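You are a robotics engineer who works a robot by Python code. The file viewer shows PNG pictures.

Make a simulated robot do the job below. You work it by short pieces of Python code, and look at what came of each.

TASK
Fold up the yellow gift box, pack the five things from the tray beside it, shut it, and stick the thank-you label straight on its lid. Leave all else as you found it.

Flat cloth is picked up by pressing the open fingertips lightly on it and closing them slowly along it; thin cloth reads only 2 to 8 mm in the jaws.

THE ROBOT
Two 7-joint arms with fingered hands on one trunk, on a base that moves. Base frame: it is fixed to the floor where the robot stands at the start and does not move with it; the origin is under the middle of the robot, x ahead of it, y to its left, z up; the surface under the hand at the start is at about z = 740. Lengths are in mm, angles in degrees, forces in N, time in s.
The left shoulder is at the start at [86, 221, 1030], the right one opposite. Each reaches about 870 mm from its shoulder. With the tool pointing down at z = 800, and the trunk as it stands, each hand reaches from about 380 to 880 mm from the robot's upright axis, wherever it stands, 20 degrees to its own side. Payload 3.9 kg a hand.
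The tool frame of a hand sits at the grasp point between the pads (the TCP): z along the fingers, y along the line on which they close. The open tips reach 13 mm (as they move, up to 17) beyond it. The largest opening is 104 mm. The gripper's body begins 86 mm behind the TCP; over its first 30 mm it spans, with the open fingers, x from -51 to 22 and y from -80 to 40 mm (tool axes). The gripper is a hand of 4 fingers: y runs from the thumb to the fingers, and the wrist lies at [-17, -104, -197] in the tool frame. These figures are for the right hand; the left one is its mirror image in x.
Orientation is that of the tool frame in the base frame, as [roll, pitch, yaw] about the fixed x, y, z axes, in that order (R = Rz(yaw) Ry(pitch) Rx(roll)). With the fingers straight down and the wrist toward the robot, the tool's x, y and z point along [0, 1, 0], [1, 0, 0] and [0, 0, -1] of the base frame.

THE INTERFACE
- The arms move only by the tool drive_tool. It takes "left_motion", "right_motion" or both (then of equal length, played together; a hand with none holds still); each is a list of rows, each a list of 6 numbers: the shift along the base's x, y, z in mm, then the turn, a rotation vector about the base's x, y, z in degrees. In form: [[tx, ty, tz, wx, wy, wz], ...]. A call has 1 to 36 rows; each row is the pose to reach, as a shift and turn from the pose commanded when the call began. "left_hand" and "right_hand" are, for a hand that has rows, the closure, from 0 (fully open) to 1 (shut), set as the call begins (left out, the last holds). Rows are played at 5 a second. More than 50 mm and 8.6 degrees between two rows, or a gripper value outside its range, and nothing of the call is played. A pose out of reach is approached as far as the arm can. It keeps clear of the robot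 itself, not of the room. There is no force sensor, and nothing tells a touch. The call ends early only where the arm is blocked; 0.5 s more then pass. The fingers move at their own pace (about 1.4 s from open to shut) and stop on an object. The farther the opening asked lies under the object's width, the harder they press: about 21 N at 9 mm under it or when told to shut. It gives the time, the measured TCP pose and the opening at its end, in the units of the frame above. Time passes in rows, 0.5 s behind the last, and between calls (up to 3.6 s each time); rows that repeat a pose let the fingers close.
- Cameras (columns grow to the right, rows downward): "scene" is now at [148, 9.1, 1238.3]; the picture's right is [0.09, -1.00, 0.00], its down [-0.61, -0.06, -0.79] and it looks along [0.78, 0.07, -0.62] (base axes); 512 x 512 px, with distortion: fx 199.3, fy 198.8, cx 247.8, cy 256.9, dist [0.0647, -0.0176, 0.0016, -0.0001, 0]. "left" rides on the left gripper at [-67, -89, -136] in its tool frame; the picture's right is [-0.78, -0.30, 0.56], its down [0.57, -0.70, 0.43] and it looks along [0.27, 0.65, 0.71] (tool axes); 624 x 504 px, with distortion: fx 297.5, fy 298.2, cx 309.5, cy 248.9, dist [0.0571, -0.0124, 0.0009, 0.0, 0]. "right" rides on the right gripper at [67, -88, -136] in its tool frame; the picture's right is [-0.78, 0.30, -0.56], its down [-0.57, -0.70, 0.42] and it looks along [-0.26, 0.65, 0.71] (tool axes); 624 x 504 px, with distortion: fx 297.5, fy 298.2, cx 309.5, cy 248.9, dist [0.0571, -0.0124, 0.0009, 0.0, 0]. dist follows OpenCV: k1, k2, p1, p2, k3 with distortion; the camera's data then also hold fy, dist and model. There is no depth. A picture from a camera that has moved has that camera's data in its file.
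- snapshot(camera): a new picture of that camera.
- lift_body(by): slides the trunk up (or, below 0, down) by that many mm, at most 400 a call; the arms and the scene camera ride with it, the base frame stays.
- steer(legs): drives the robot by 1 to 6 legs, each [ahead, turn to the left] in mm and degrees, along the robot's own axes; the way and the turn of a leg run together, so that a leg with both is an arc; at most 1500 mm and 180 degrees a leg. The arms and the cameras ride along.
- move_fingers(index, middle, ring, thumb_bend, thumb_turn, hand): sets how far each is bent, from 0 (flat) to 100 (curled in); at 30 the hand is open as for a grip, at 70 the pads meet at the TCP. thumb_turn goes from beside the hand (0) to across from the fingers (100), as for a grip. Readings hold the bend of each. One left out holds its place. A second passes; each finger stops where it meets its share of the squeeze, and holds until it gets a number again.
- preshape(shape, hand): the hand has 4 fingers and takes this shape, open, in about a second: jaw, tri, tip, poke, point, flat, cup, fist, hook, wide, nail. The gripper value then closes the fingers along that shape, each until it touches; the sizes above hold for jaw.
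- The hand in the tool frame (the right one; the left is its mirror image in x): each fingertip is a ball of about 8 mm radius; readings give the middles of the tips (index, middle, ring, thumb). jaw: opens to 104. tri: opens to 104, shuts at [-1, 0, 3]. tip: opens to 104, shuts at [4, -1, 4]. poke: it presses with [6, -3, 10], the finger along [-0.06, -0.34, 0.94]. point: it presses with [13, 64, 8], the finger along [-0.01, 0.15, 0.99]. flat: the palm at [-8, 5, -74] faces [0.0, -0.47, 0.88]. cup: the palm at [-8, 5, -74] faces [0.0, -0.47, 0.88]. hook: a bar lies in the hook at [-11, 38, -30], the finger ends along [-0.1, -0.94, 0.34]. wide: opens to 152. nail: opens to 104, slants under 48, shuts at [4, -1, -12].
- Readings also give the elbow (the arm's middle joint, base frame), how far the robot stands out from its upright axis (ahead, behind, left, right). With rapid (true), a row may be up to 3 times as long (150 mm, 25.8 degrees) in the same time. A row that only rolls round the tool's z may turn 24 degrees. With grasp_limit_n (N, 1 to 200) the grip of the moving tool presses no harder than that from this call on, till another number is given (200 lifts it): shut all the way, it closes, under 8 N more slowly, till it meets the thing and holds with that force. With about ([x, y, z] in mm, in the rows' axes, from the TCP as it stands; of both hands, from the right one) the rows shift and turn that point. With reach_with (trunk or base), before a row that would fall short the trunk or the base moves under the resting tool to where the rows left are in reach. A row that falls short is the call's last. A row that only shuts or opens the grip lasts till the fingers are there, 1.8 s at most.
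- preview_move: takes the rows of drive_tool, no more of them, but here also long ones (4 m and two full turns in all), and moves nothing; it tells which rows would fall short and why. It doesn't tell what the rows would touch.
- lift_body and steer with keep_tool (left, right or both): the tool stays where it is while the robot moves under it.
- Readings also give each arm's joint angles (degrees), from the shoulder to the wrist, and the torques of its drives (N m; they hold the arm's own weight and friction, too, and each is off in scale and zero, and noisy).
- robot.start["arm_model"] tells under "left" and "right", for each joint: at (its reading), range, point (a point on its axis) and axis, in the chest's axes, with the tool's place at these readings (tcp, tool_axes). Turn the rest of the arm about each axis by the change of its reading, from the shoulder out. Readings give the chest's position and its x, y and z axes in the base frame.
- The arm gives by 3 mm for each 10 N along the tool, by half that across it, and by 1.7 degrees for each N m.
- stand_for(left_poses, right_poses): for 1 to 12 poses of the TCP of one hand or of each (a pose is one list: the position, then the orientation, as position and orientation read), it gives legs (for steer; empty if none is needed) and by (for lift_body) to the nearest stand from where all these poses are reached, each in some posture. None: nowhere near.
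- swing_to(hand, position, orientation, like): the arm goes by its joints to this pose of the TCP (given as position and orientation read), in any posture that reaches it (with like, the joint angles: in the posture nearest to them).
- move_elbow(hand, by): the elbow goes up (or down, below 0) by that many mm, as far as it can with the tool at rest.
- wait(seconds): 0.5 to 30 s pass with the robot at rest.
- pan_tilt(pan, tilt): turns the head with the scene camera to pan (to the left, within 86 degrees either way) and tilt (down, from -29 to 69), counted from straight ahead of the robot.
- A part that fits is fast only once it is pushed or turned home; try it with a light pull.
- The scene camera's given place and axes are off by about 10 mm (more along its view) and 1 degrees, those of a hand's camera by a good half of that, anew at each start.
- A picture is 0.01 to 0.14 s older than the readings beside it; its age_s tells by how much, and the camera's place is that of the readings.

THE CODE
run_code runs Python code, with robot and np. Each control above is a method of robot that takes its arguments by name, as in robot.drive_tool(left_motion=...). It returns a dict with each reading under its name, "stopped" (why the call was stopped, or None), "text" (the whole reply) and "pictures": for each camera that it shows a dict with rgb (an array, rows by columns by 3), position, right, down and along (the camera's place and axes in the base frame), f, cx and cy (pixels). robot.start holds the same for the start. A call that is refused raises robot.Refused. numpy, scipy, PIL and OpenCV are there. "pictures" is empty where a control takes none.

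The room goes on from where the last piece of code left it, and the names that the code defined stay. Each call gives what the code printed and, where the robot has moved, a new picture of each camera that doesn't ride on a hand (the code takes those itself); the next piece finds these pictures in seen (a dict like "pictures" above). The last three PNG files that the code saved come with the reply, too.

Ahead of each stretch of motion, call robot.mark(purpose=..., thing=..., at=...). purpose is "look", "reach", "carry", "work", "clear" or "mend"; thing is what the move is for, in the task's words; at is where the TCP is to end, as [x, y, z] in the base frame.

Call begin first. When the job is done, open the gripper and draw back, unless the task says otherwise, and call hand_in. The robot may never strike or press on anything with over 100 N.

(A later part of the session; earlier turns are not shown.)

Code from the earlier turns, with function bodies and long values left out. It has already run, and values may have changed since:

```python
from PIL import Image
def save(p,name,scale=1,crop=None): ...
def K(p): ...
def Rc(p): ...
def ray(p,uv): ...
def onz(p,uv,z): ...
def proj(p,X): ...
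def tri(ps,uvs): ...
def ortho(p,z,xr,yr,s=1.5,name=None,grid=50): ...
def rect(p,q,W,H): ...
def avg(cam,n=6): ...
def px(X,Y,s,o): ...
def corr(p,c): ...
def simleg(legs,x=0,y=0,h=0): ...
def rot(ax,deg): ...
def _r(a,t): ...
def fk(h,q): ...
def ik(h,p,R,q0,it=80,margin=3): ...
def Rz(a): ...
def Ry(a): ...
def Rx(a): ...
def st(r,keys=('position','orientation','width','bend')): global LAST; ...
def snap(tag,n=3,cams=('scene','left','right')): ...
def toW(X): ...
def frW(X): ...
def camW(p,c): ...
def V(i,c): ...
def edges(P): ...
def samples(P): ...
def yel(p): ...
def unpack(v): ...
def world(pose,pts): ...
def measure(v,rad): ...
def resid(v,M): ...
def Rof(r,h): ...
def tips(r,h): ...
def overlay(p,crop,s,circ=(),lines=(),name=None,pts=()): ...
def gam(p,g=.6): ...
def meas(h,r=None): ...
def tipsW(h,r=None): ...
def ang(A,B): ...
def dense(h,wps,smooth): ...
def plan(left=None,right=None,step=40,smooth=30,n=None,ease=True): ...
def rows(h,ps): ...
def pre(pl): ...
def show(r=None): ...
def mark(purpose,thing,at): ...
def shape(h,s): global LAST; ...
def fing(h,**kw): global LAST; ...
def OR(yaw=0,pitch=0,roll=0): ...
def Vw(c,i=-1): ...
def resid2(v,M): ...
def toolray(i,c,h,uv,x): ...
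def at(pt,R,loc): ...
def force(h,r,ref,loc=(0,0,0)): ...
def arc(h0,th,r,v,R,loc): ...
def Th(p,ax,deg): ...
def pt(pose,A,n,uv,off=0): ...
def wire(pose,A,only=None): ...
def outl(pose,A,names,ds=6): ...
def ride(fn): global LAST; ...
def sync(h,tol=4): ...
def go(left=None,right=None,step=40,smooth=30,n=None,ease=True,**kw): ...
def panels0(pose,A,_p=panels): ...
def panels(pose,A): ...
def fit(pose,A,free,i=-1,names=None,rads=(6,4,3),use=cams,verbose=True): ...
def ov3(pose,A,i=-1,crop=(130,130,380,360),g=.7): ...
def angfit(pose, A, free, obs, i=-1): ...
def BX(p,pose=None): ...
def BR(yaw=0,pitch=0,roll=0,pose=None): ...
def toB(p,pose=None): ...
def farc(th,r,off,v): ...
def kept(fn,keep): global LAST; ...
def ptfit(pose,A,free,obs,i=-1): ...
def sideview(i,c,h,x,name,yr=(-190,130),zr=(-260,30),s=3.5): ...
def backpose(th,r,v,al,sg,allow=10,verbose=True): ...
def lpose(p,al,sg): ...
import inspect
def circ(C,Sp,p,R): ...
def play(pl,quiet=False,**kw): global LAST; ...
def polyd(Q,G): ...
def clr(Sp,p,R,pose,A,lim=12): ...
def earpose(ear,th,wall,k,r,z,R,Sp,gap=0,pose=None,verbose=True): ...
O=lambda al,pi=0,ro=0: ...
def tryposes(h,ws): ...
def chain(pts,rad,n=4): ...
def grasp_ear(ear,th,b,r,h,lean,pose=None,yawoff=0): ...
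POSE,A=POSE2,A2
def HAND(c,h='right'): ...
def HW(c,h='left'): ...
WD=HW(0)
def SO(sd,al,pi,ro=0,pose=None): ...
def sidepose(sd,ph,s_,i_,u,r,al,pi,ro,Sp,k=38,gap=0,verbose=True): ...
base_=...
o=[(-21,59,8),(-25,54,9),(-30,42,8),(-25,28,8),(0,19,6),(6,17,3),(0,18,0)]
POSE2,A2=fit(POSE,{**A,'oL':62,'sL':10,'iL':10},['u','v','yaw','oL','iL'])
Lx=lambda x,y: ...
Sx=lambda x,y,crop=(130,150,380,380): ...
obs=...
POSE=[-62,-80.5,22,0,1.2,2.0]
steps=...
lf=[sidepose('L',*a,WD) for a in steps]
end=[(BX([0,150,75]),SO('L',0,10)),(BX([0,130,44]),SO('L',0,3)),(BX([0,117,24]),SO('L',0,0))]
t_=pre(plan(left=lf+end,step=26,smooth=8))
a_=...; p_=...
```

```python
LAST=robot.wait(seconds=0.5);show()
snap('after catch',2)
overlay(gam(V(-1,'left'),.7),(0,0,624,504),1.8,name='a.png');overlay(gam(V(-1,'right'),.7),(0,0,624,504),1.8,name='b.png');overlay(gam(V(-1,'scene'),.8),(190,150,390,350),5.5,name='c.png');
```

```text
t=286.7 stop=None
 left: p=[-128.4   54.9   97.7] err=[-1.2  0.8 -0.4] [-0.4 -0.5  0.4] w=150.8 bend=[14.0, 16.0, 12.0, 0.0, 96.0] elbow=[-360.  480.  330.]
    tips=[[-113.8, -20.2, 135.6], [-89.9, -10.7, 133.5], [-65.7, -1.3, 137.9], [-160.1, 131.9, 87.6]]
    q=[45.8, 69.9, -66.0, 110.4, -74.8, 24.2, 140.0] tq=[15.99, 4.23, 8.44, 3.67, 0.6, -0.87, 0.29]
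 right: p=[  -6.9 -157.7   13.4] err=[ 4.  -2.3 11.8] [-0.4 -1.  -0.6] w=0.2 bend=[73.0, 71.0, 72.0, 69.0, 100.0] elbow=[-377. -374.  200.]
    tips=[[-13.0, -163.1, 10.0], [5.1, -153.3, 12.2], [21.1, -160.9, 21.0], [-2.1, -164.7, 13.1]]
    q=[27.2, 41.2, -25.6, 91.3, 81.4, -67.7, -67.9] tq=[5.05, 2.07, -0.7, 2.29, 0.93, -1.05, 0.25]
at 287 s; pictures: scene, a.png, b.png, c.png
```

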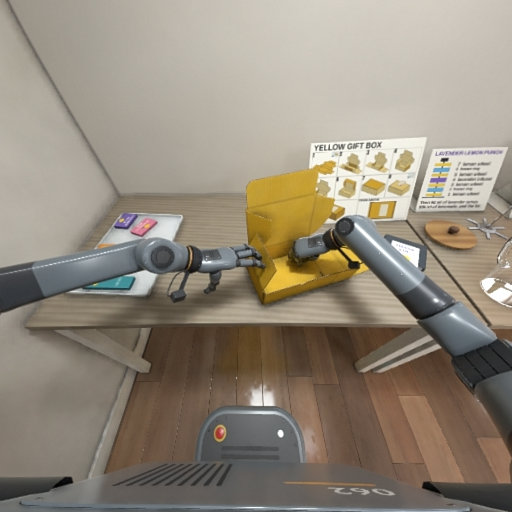

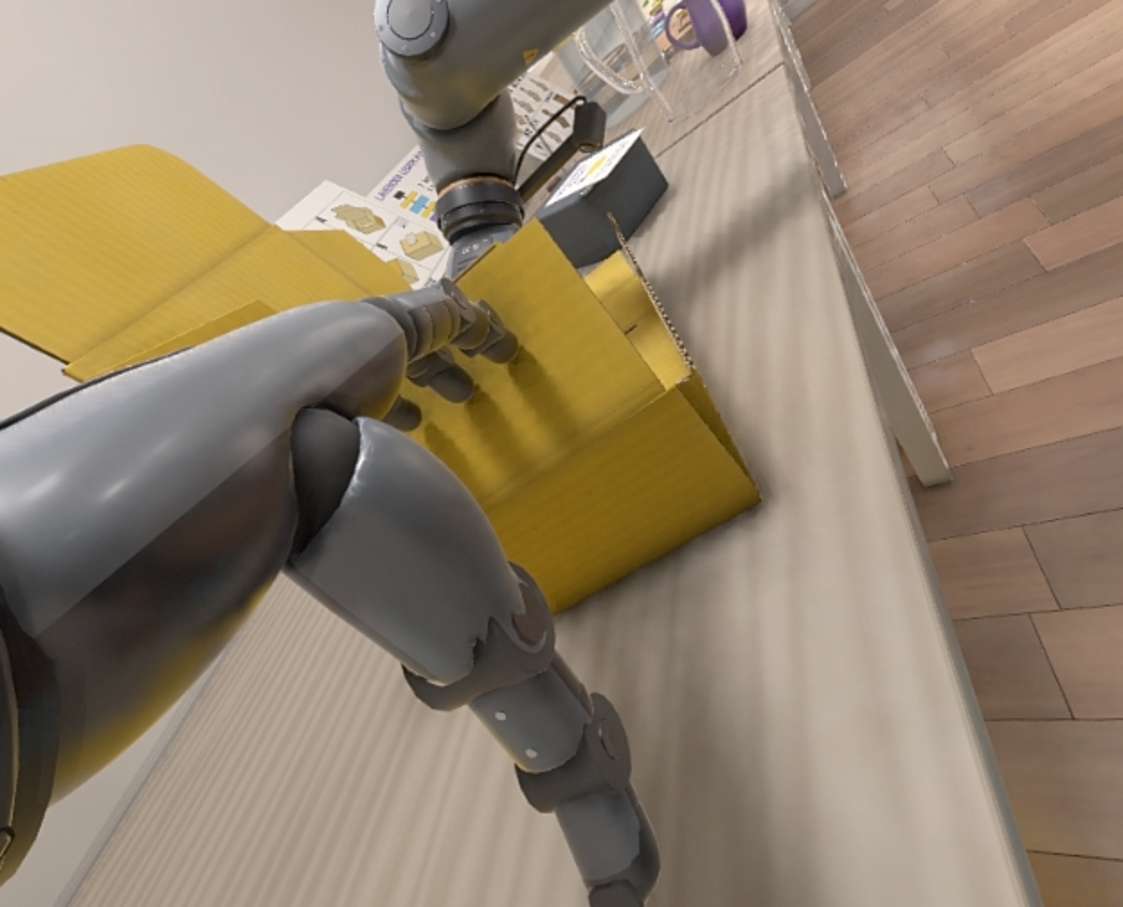

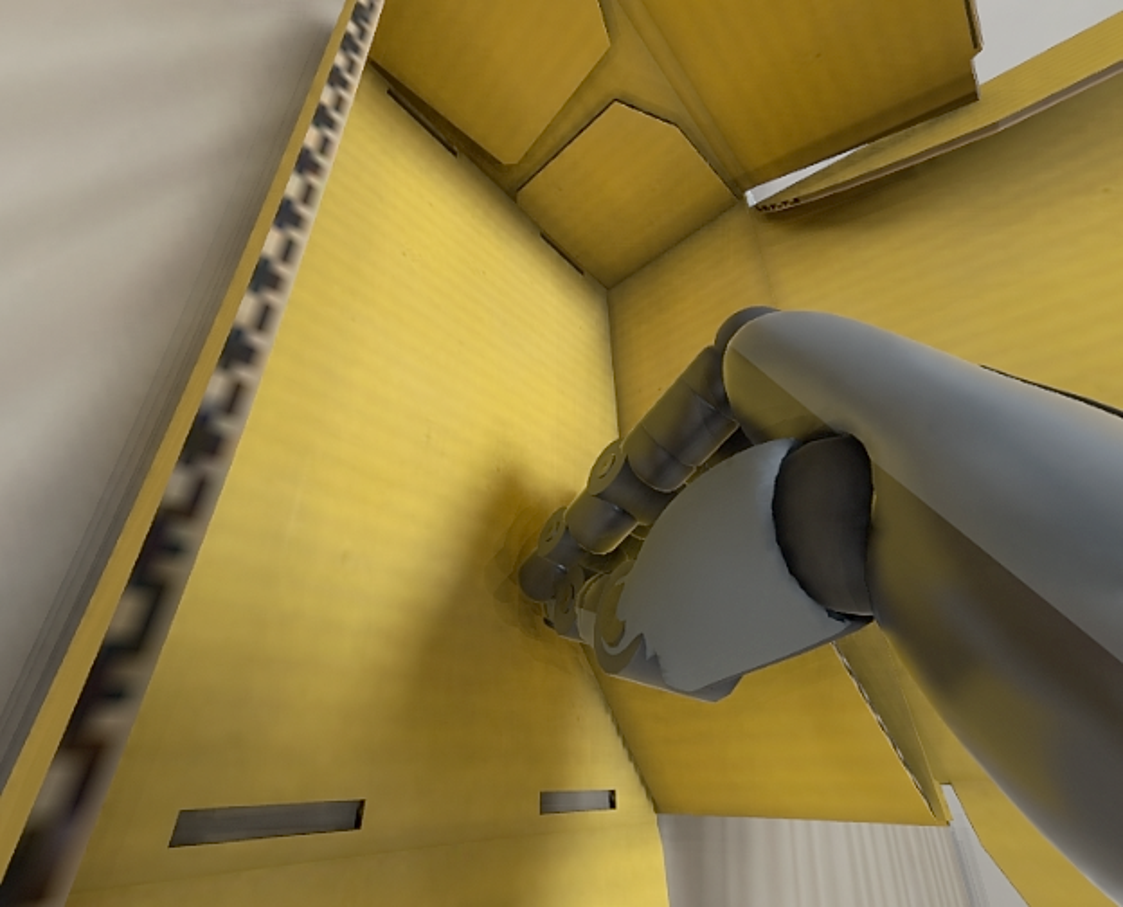

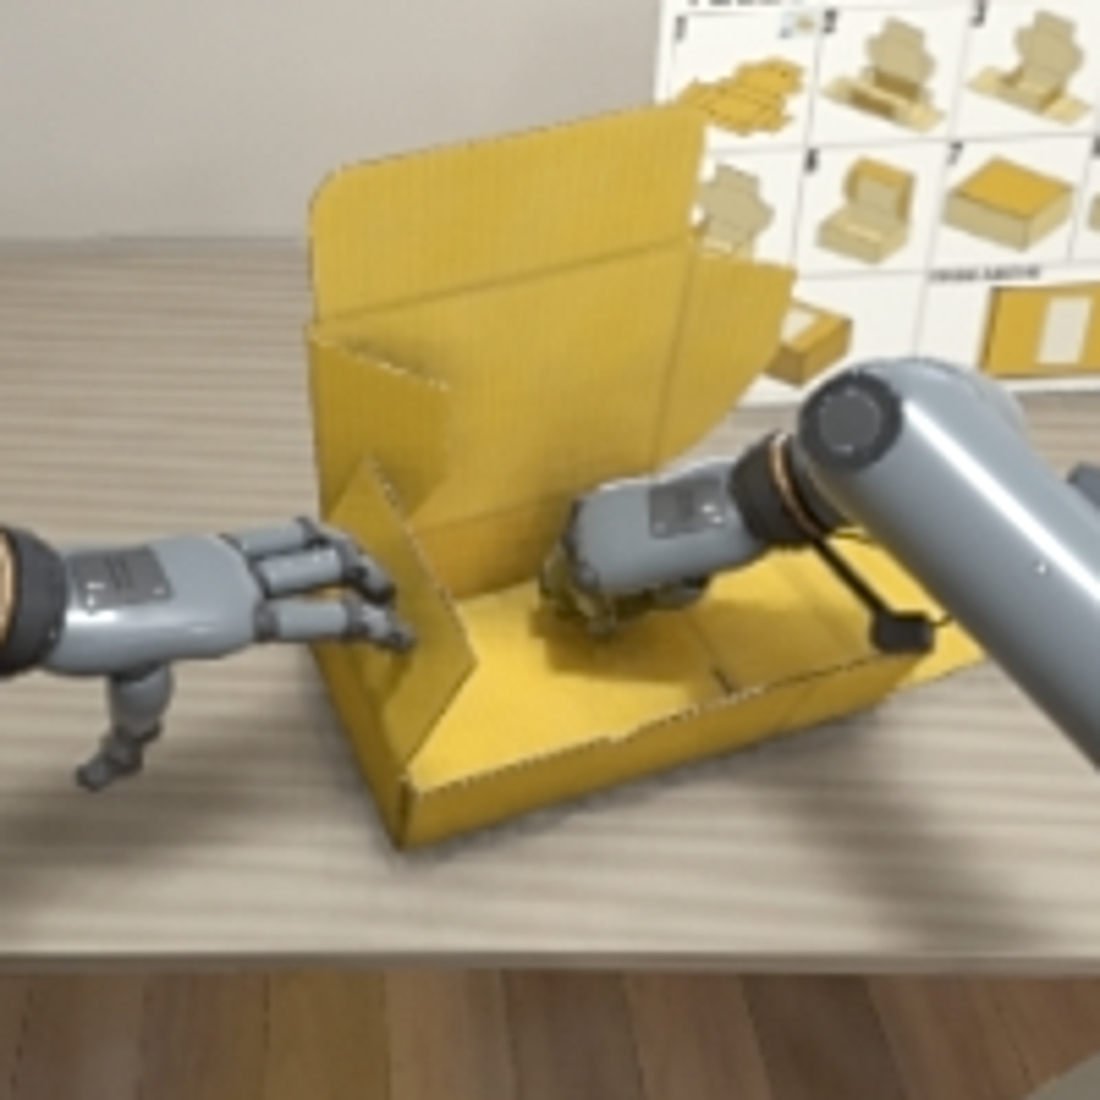

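```python
Sc=lambda x,y:np.array([(x+.5)/5.5-.5+190,(y+.5)/5.5-.5+150])
obs=[('right','base',(79.5,118),Lx(608,290)),('right','base',(-28,-114),Lx(364,815)),('right','base',(-57,-114),Lx(172,831)),('right','base',(28,-114),Lx(541,803)),('right','base',(79.5,-118),Lx(657,813)),
('right','eBL',(142,192.2),Lx(615,100)),('right','B',(160,118),Lx(745,198)),('right','B',(160,-118),Lx(947,824)),('right','iL',(73.3,287.6),Lx(978,100)),('right','eFL',(-142,192.2),Lx(609,45)),
('left','iL',(-73.3,287.6),Lx(538,220)),('left','oL',(-80.5,202),Lx(676,387)),('left','base',(-79.5,120),Lx(761,497)),('left','F',(-160,118),Lx(695,370)),('left','L',(314,109.5),Lx(63,372)),('left','wL',(282.6,181),Lx(261,301)),('left','L',(314,-109.5),Lx(277,226)),
('scene','iL',(73.3,287.6),Sc(368,457)),('scene','iL',(-73.3,287.6),Sc(476,662)),('scene','wL',(282.6,181),Sc(448,388)),('scene','L',(314,109.5),Sc(307,322)),('scene','wR',(282.6,-181),Sc(796,270)),('scene','base',(-79.5,120),Sc(400,850)),('scene','F',(-160,118),Sc(410,797))]
p_,a_=ptfit([-45,-110,22,0,0,0],{**A,'oL':90,'sL':20,'iL':20,'wL':140,'L':-15,'eBR':145},['u','v','yaw','roll','z','oL','sL','iL','wL','L','B','F','eBL','eFL'],obs)
ov3(p_,a_,crop=(190,150,390,350));print(toB(tipsW('left'),p_).round(),toB(tipsW('right'),p_).round())
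print(clr(WD,*meas('left'),p_,a_),clr(HAND(1),*meas('right'),p_,a_))
```

```text
{'u': -46.4, 'v': -111.8, 'yaw': 18.9, 'roll': 0.2, 'z': -0.9, 'oL': 87.1, 'sL': 18.7, 'iL': 12.9, 'wL': 150.7, 'L': -7.6, 'B': 90.5, 'F': 82.4, 'eBL': 90.3, 'eFL': 95.6} [ -1.4   1.  -11.1   0.8   1.5  -0.4   0.2  -0.1  -2.4  -0.3   0.1  -0.   -0.7   0.   -0.    0.8  -0.9   0.2  -1.7  -0.   -1.2  -1.3  -0.5   0.1  -0.    0.9
  -0.2  -0.4  -1.1  -1.5  -3.3  -0.4  -1.7  -0.8  -0.4   0.3   0.    0.1  -0.3   0.2  -0.2   1.   -0.5  -0.2  -0.9   0.5   0.6   0. ]
[[-34. 108. 136.]
 [ -8. 110. 133.]
 [ 18. 111. 138.]
 [-29. 267.  88.]] [[ 15. -59.  10.]
 [ 35. -56.  12.]
 [ 48. -68.  21.]
 [ 25. -64.  13.]]
{'iL': (25, -1.8)} {'base': (12, 0.3), 'eBR': (25, -4.0), 'table': (12, 0.8)}
at 287 s; pictures: a.png, b.png, c.png
```

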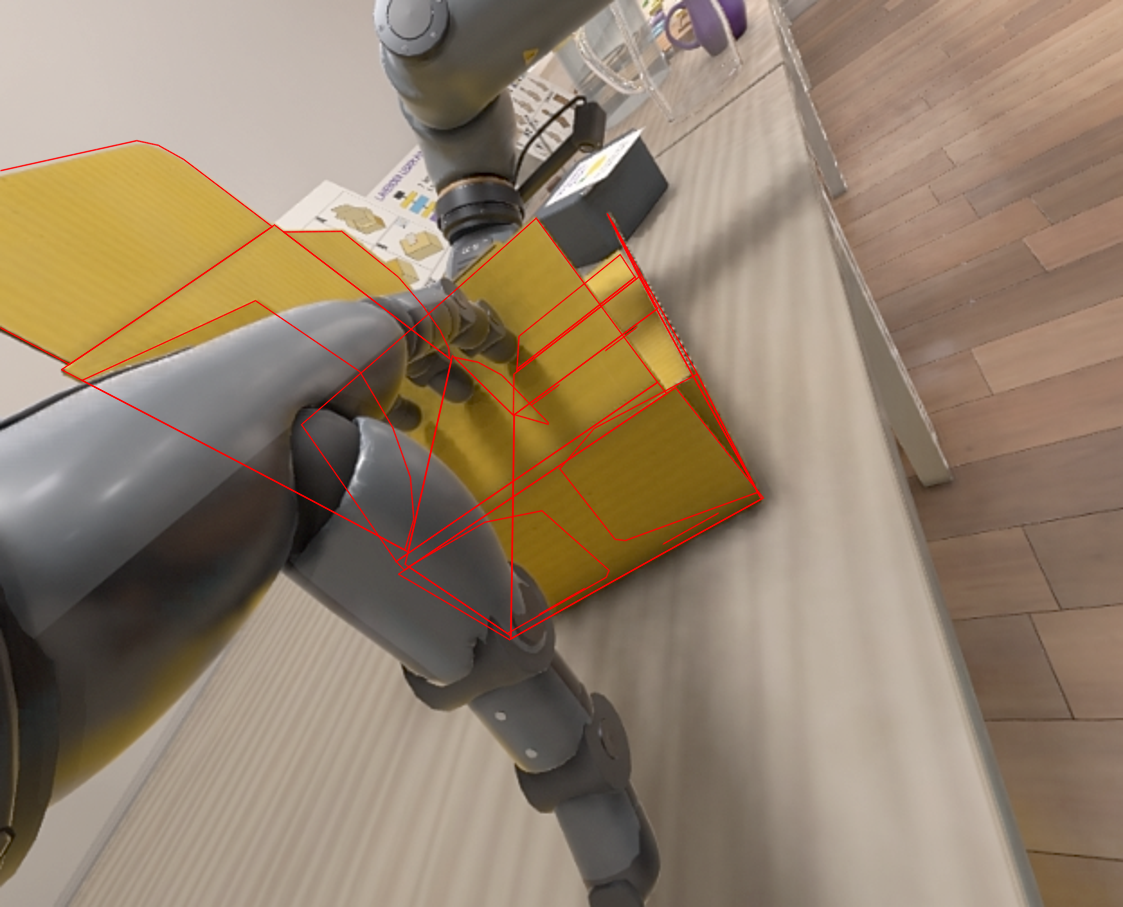

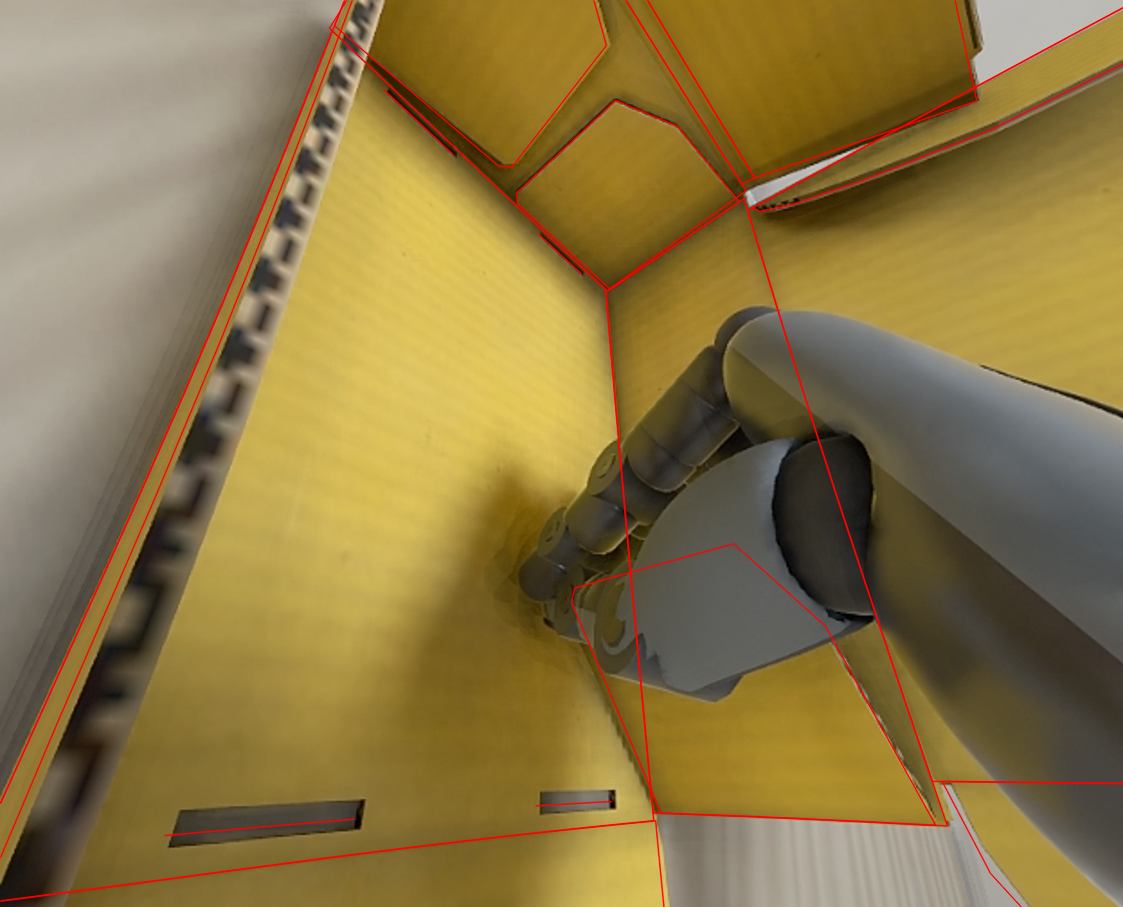

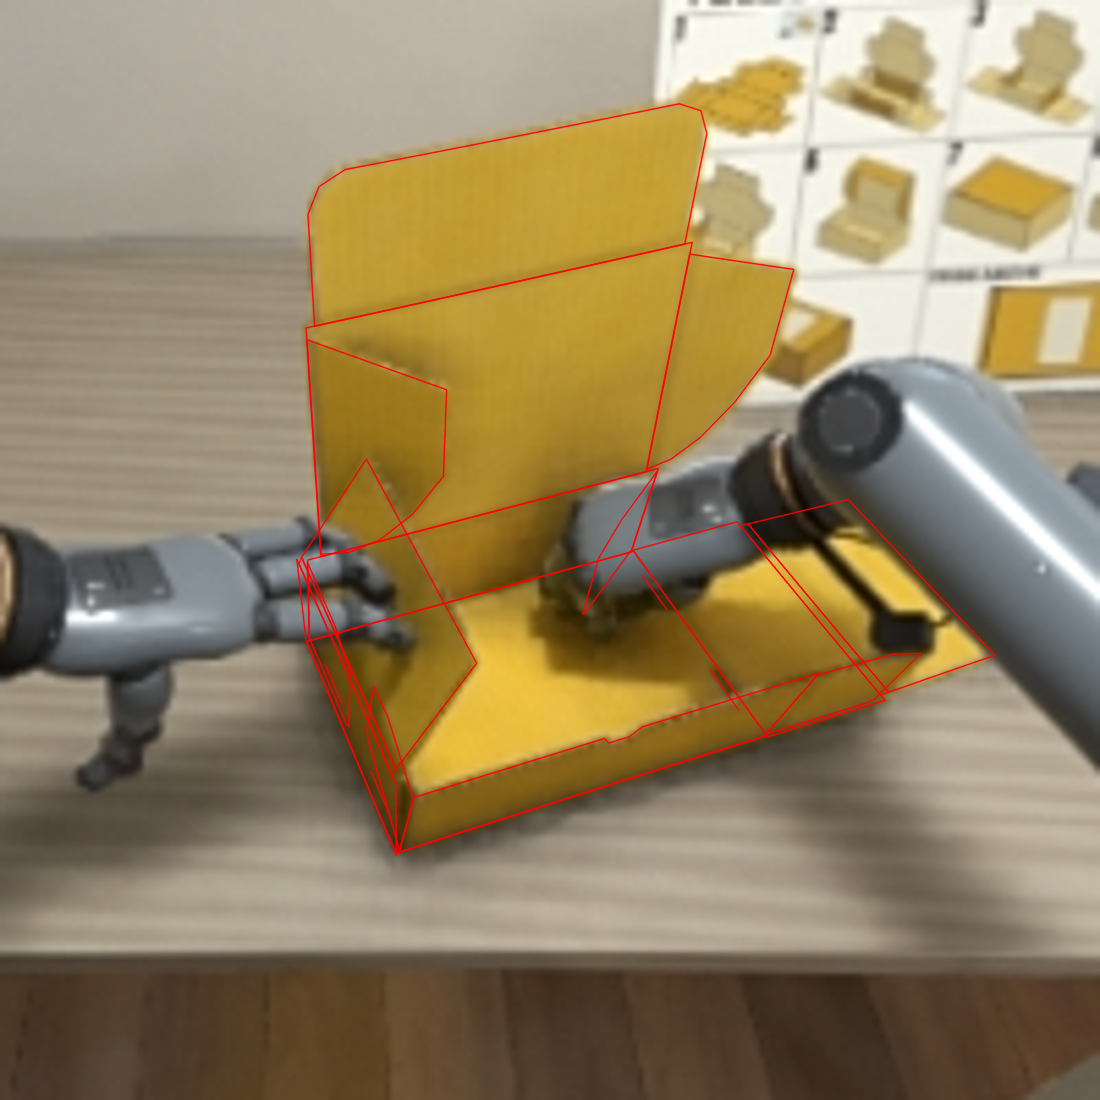

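```python
POSE=[p_[0],p_[1],p_[2],0,0,0];A=a_
ims=[]
for i in (-1,38):
    ims.append(ortho(V(i,'scene'),(-200,150),(-620,-270),0,1.6) if False else overlay(V(i,'scene'),(340,220,440,300),7,lines=wire(POSE,A) if i==-1 else ()))
Image.fromarray(np.vstack(ims)).save('a.png')
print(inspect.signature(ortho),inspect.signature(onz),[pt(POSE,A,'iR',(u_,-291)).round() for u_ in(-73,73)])
overlay(gam(V(-1,'left'),.7),(260,50,400,170),7,lines=wire(POSE,A),name='b.png');
```

```text
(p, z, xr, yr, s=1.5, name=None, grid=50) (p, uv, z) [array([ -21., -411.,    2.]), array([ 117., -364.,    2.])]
at 287 s; pictures: a.png, b.png
```

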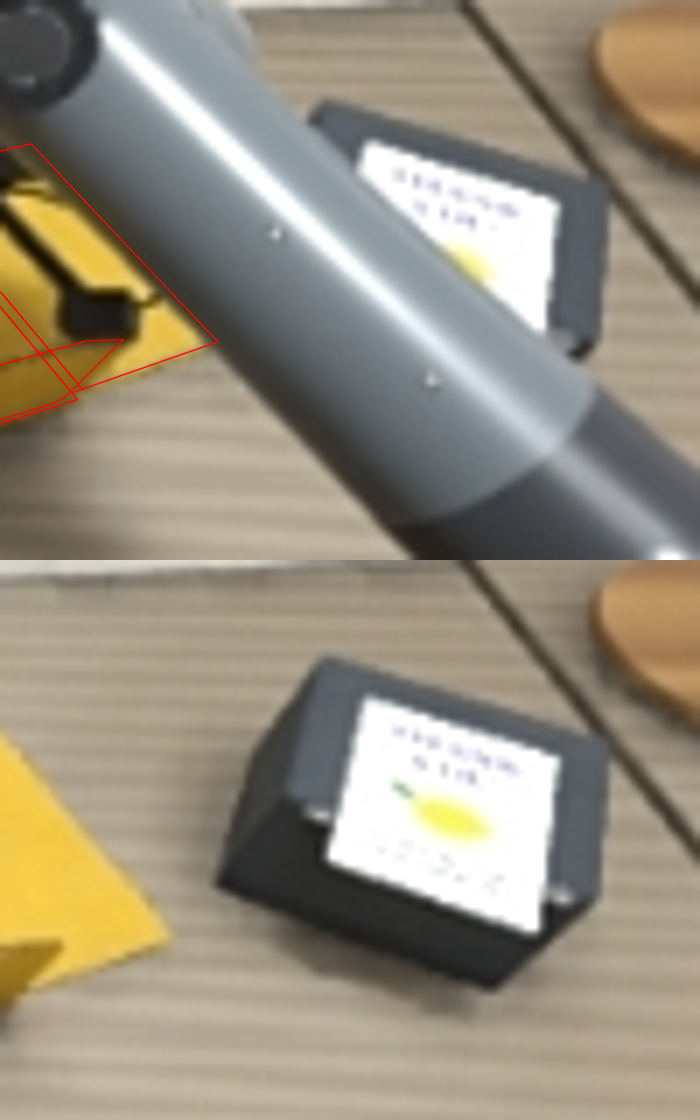

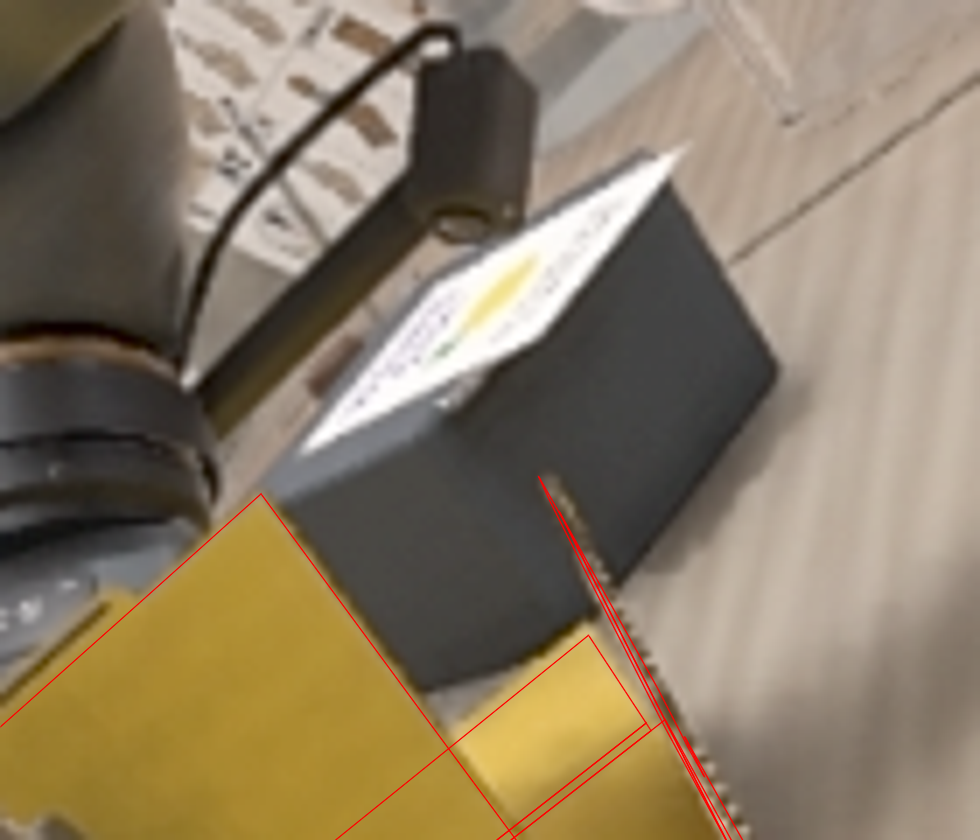

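```python
steps=[(88,19,14,18,60,2,16,0),(90,23,19,18,66,1,15,0),(90,30,27,18,64,0,13,0),(90,40,36,18,62,0,11,0)]
lf=[sidepose('L',*a,WD) for a in steps]
end=[(BX([-18,150,75]),SO('L',0,8)),(BX([-18,130,44]),SO('L',0,3)),(BX([-18,117,24]),SO('L',0,0))]
t_=pre(plan(left=lf+end,step=20,smooth=6));print(t_.split('\n')[0][:230]);assert t_.startswith('every')
mark('work','left side wall of the gift box',lf[-1][0]);refL=LAST
go(left=lf[:3],step=11,smooth=5)
print(force('left',LAST,refL,WD[25,:3]))
snap('cam 147',1)
p_,a_=fit(POSE,{**A,'oL':90,'sL':28,'iL':26,'L':-20},['u','v','yaw'],names=['base','F','eFR','iR','oR','oL'])
ov3(p_,a_,crop=(190,150,390,350));print(toB(tipsW('left'),p_).round())
```

```text
(88, 19, 14) [ 18. 102. 148.] tcp [-17. 180. 106.] {'iL': (25, -0.0)}
(90, 23, 19) [ 18.  84. 148.] tcp [-19. 163. 107.] {'iL': (25, 0.0)}
(90, 30, 27) [ 18.  71. 136.] tcp [-20. 151.  99.] {'iL': (25, -0.0)}
(90, 40, 36) [ 18.  60. 117.] tcp [-20. 140.  83.] {'iL': (25, -0.0)}
every row is in reach
t=288.6 stop=None
 left: p=[-114.1   24.1  100.7] err=[ 0.1 -0.5  2.1] [-0.8 -0.4  0.3] w=150.7 bend=[13.0, 14.0, 12.0, 0.0, 96.0] elbow=[-326.  452.  328.]
    tips=[[-102.9, -54.0, 134.2], [-77.7, -48.1, 135.9], [-54.0, -37.2, 137.2], [-141.5, 103.2, 94.5]]
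    q=[52.8, 63.0, -68.8, 104.6, -77.2, 29.4, 143.5] tq=[17.51, 3.87, 9.44, 3.33, 0.64, -1.4, 0.35]
 right: p=[  -7.1 -157.8   13.4] err=[ 3.8 -2.4 11.8] [-0.4 -1.  -0.6] w=0.2 bend=[73.0, 71.0, 73.0, 69.0, 100.0] elbow=[-377. -374.  200.]
    tips=[[-13.2, -163.1, 10.0], [4.9, -153.4, 12.2], [20.9, -160.9, 21.0], [-0.7, -165.1, 13.4]]
    q=[27.2, 41.2, -25.6, 91.2, 81.4, -67.7, -68.0] tq=[5.45, 1.81, 0.06, 2.34, 0.95, -1.27, 0.3]
[-2.1  1.9 -0.3]
{'u': -46.2, 'v': -113.2, 'yaw': 18.7} {'scene': 174, 'left': 49, 'right': 79} med 0.14
[[-35.  74. 134.]
 [ -9.  72. 136.]
 [ 17.  75. 137.]
 [-21. 236.  95.]]
at 289 s; pictures: scene, a.png, b.png, c.png
```

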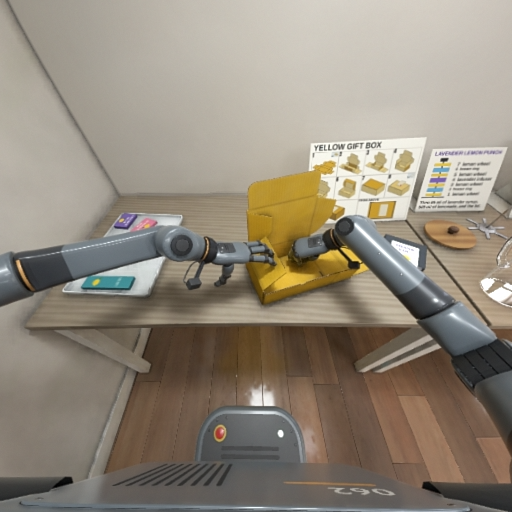

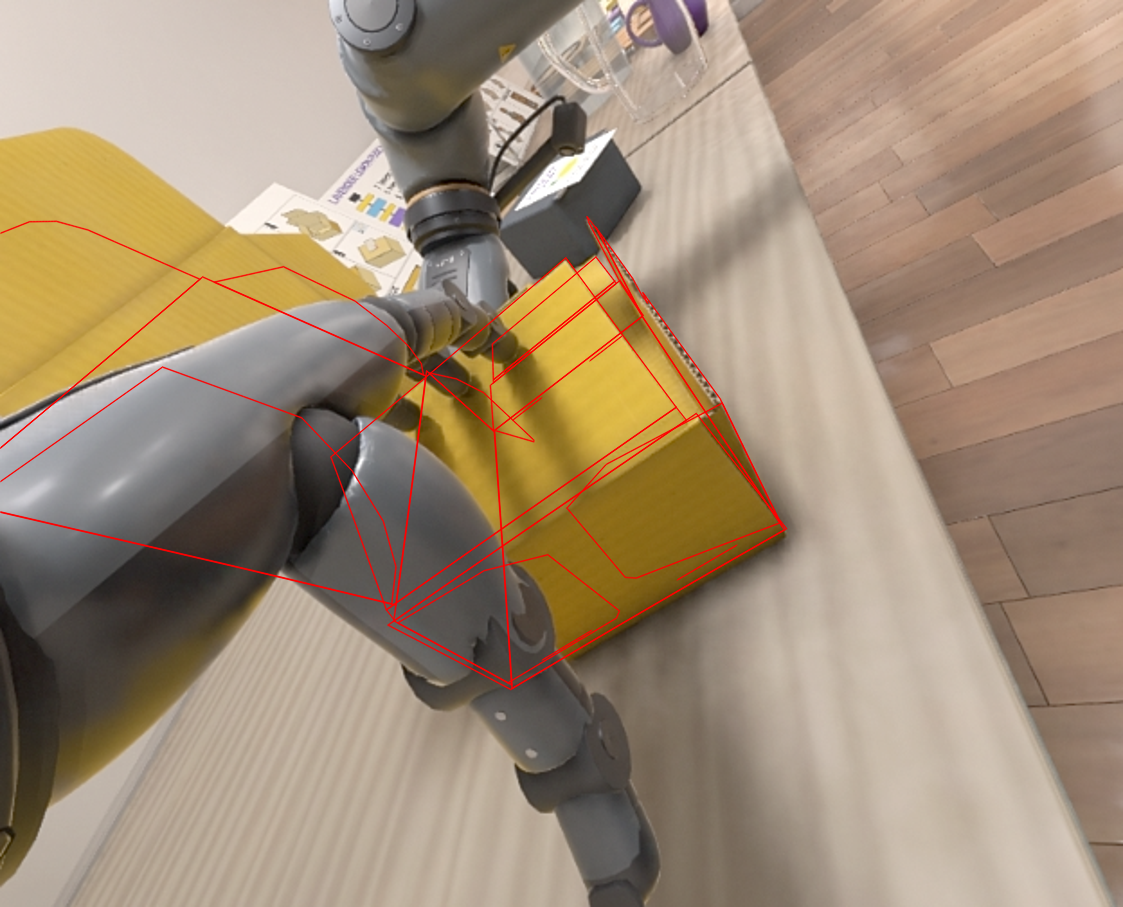

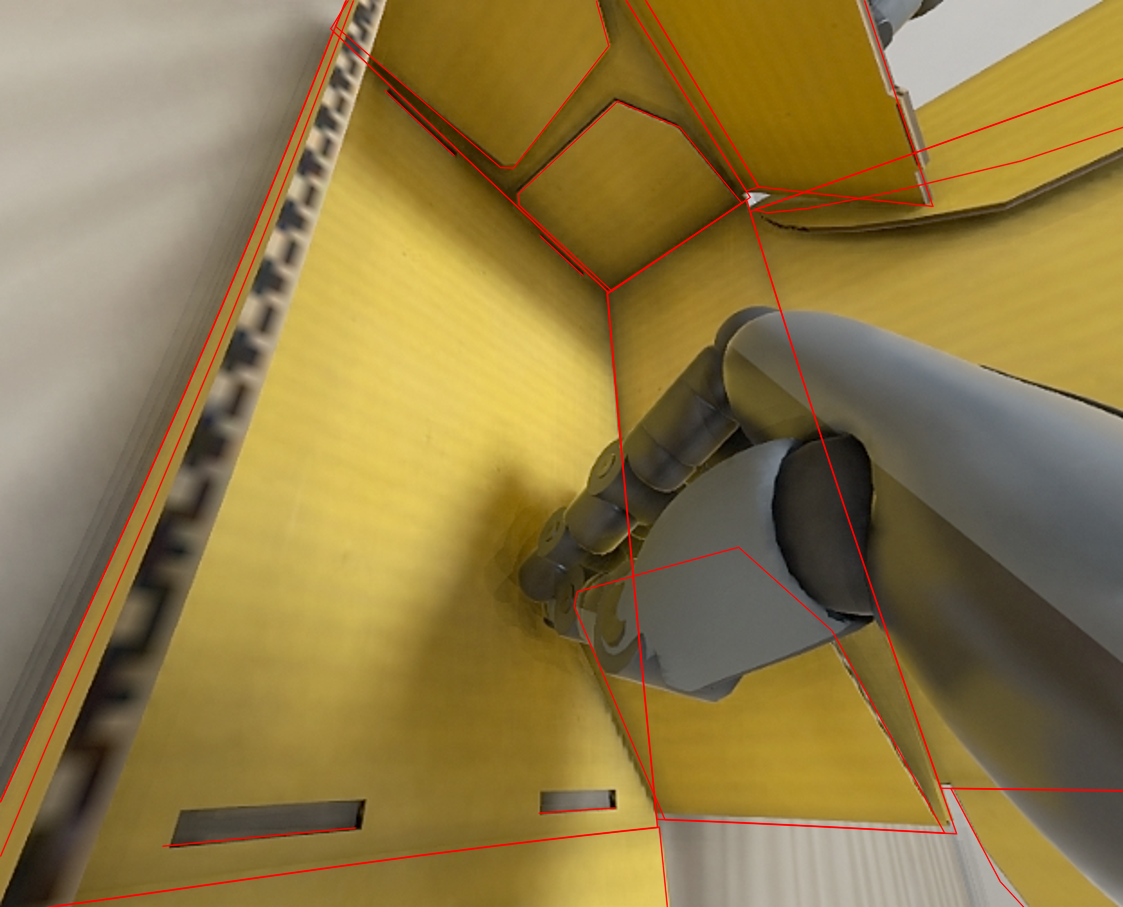

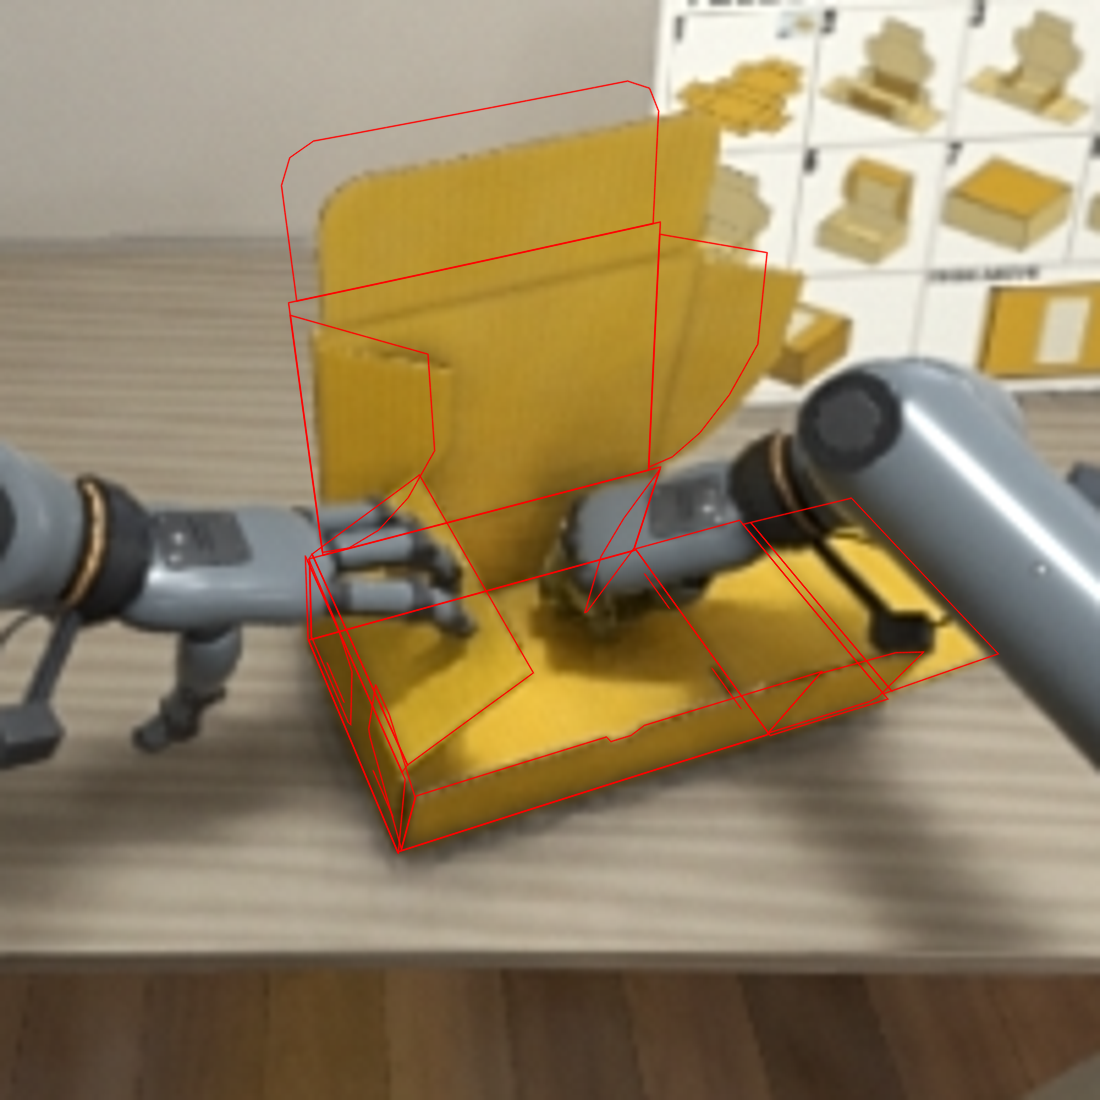

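```python
POSE=[-46.3,-112.3,18.8,0,0,0];A.update(L=-3,wL=172)
lf=[sidepose('L',*a,WD) for a in [(90,40,36,18,63,0,11,0),(90,50,46,18,62,0,8,0),(89,59,55,18,61,0,5,0)]]
W3=HW(.32)
lf2=[sidepose('L',*a,W3) for a in [(88,66,62,17,61,0,4,0),(87,74,72,17,61,0,2,0)]]
mark('work','left inner wall of the gift box',lf2[-1][0])
go(left=lf,step=20,smooth=6,quiet=True)
go(left=lf2,n=4,smooth=4,left_hand=.32)
print(force('left',LAST,refL,W3[25,:3]))
snap('inner 233',1)
a_={**A,'oL':87,'sL':74,'iL':72,'wL':135}
ov3(POSE,a_,crop=(190,150,390,350));print(toB(tipsW('left')).round(),LAST['left_fingertips'])
```

```text
(90, 40, 36) [ 18.  59. 118.] tcp [-20. 139.  83.] {'iL': (25, -0.0)}
(90, 50, 46) [18. 52. 95.] tcp [-20. 135.  65.] {'iL': (25, -0.0)}
(89, 59, 55) [18. 55. 76.] tcp [-20. 139.  50.] {'iL': (12, 0.0)}
(88, 66, 62) [17. 61. 61.] tcp [-18. 120.  57.] {'iL': (25, 0.0)}
(87, 74, 72) [17. 72. 44.] tcp [-18. 132.  42.] {'iL': (12, -0.0)}
t=291.5 stop=None
 left: p=[-106.2    4.6   43.8] err=[-0.4 -2.   1.8] [-0.1 -0.3  0.2] w=109.4 bend=[28.0, 28.0, 30.0, 40.0, 97.0] elbow=[-284.  407.  326.]
    tips=[[-98.2, -58.2, 45.7], [-75.3, -52.7, 43.8], [-53.2, -40.3, 46.1], [-127.6, 62.4, 41.2]]
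    q=[61.0, 52.4, -77.1, 94.8, -88.4, 35.7, 155.6] tq=[19.63, 4.23, 8.09, 2.38, 0.39, -0.4, 0.38]
 right: p=[  -7.2 -157.7   13.3] err=[ 3.7 -2.3 11.7] [-0.4 -1.  -0.7] w=0.2 bend=[73.0, 70.0, 73.0, 69.0, 100.0] elbow=[-377. -374.  200.]
    tips=[[-13.3, -163.0, 9.9], [5.0, -152.8, 12.6], [20.8, -160.9, 20.9], [-0.8, -165.0, 13.3]]
    q=[27.3, 41.2, -25.7, 91.2, 81.4, -67.7, -67.9] tq=[5.17, 2.53, -0.09, 2.12, 0.6, -1.2, 0.3]
[ 0.5 -2.7 -0.3]
[[-32.  68.  46.]
 [ -8.  66.  44.]
 [ 17.  70.  46.]
 [-21. 192.  41.]] [[-12.9, 62.0, 0.4], [10.5, 64.2, 2.5], [35.4, 59.8, 0.2], [-1.4, -61.6, 0.2]]
at 291 s; pictures: scene, a.png, b.png, c.png
```

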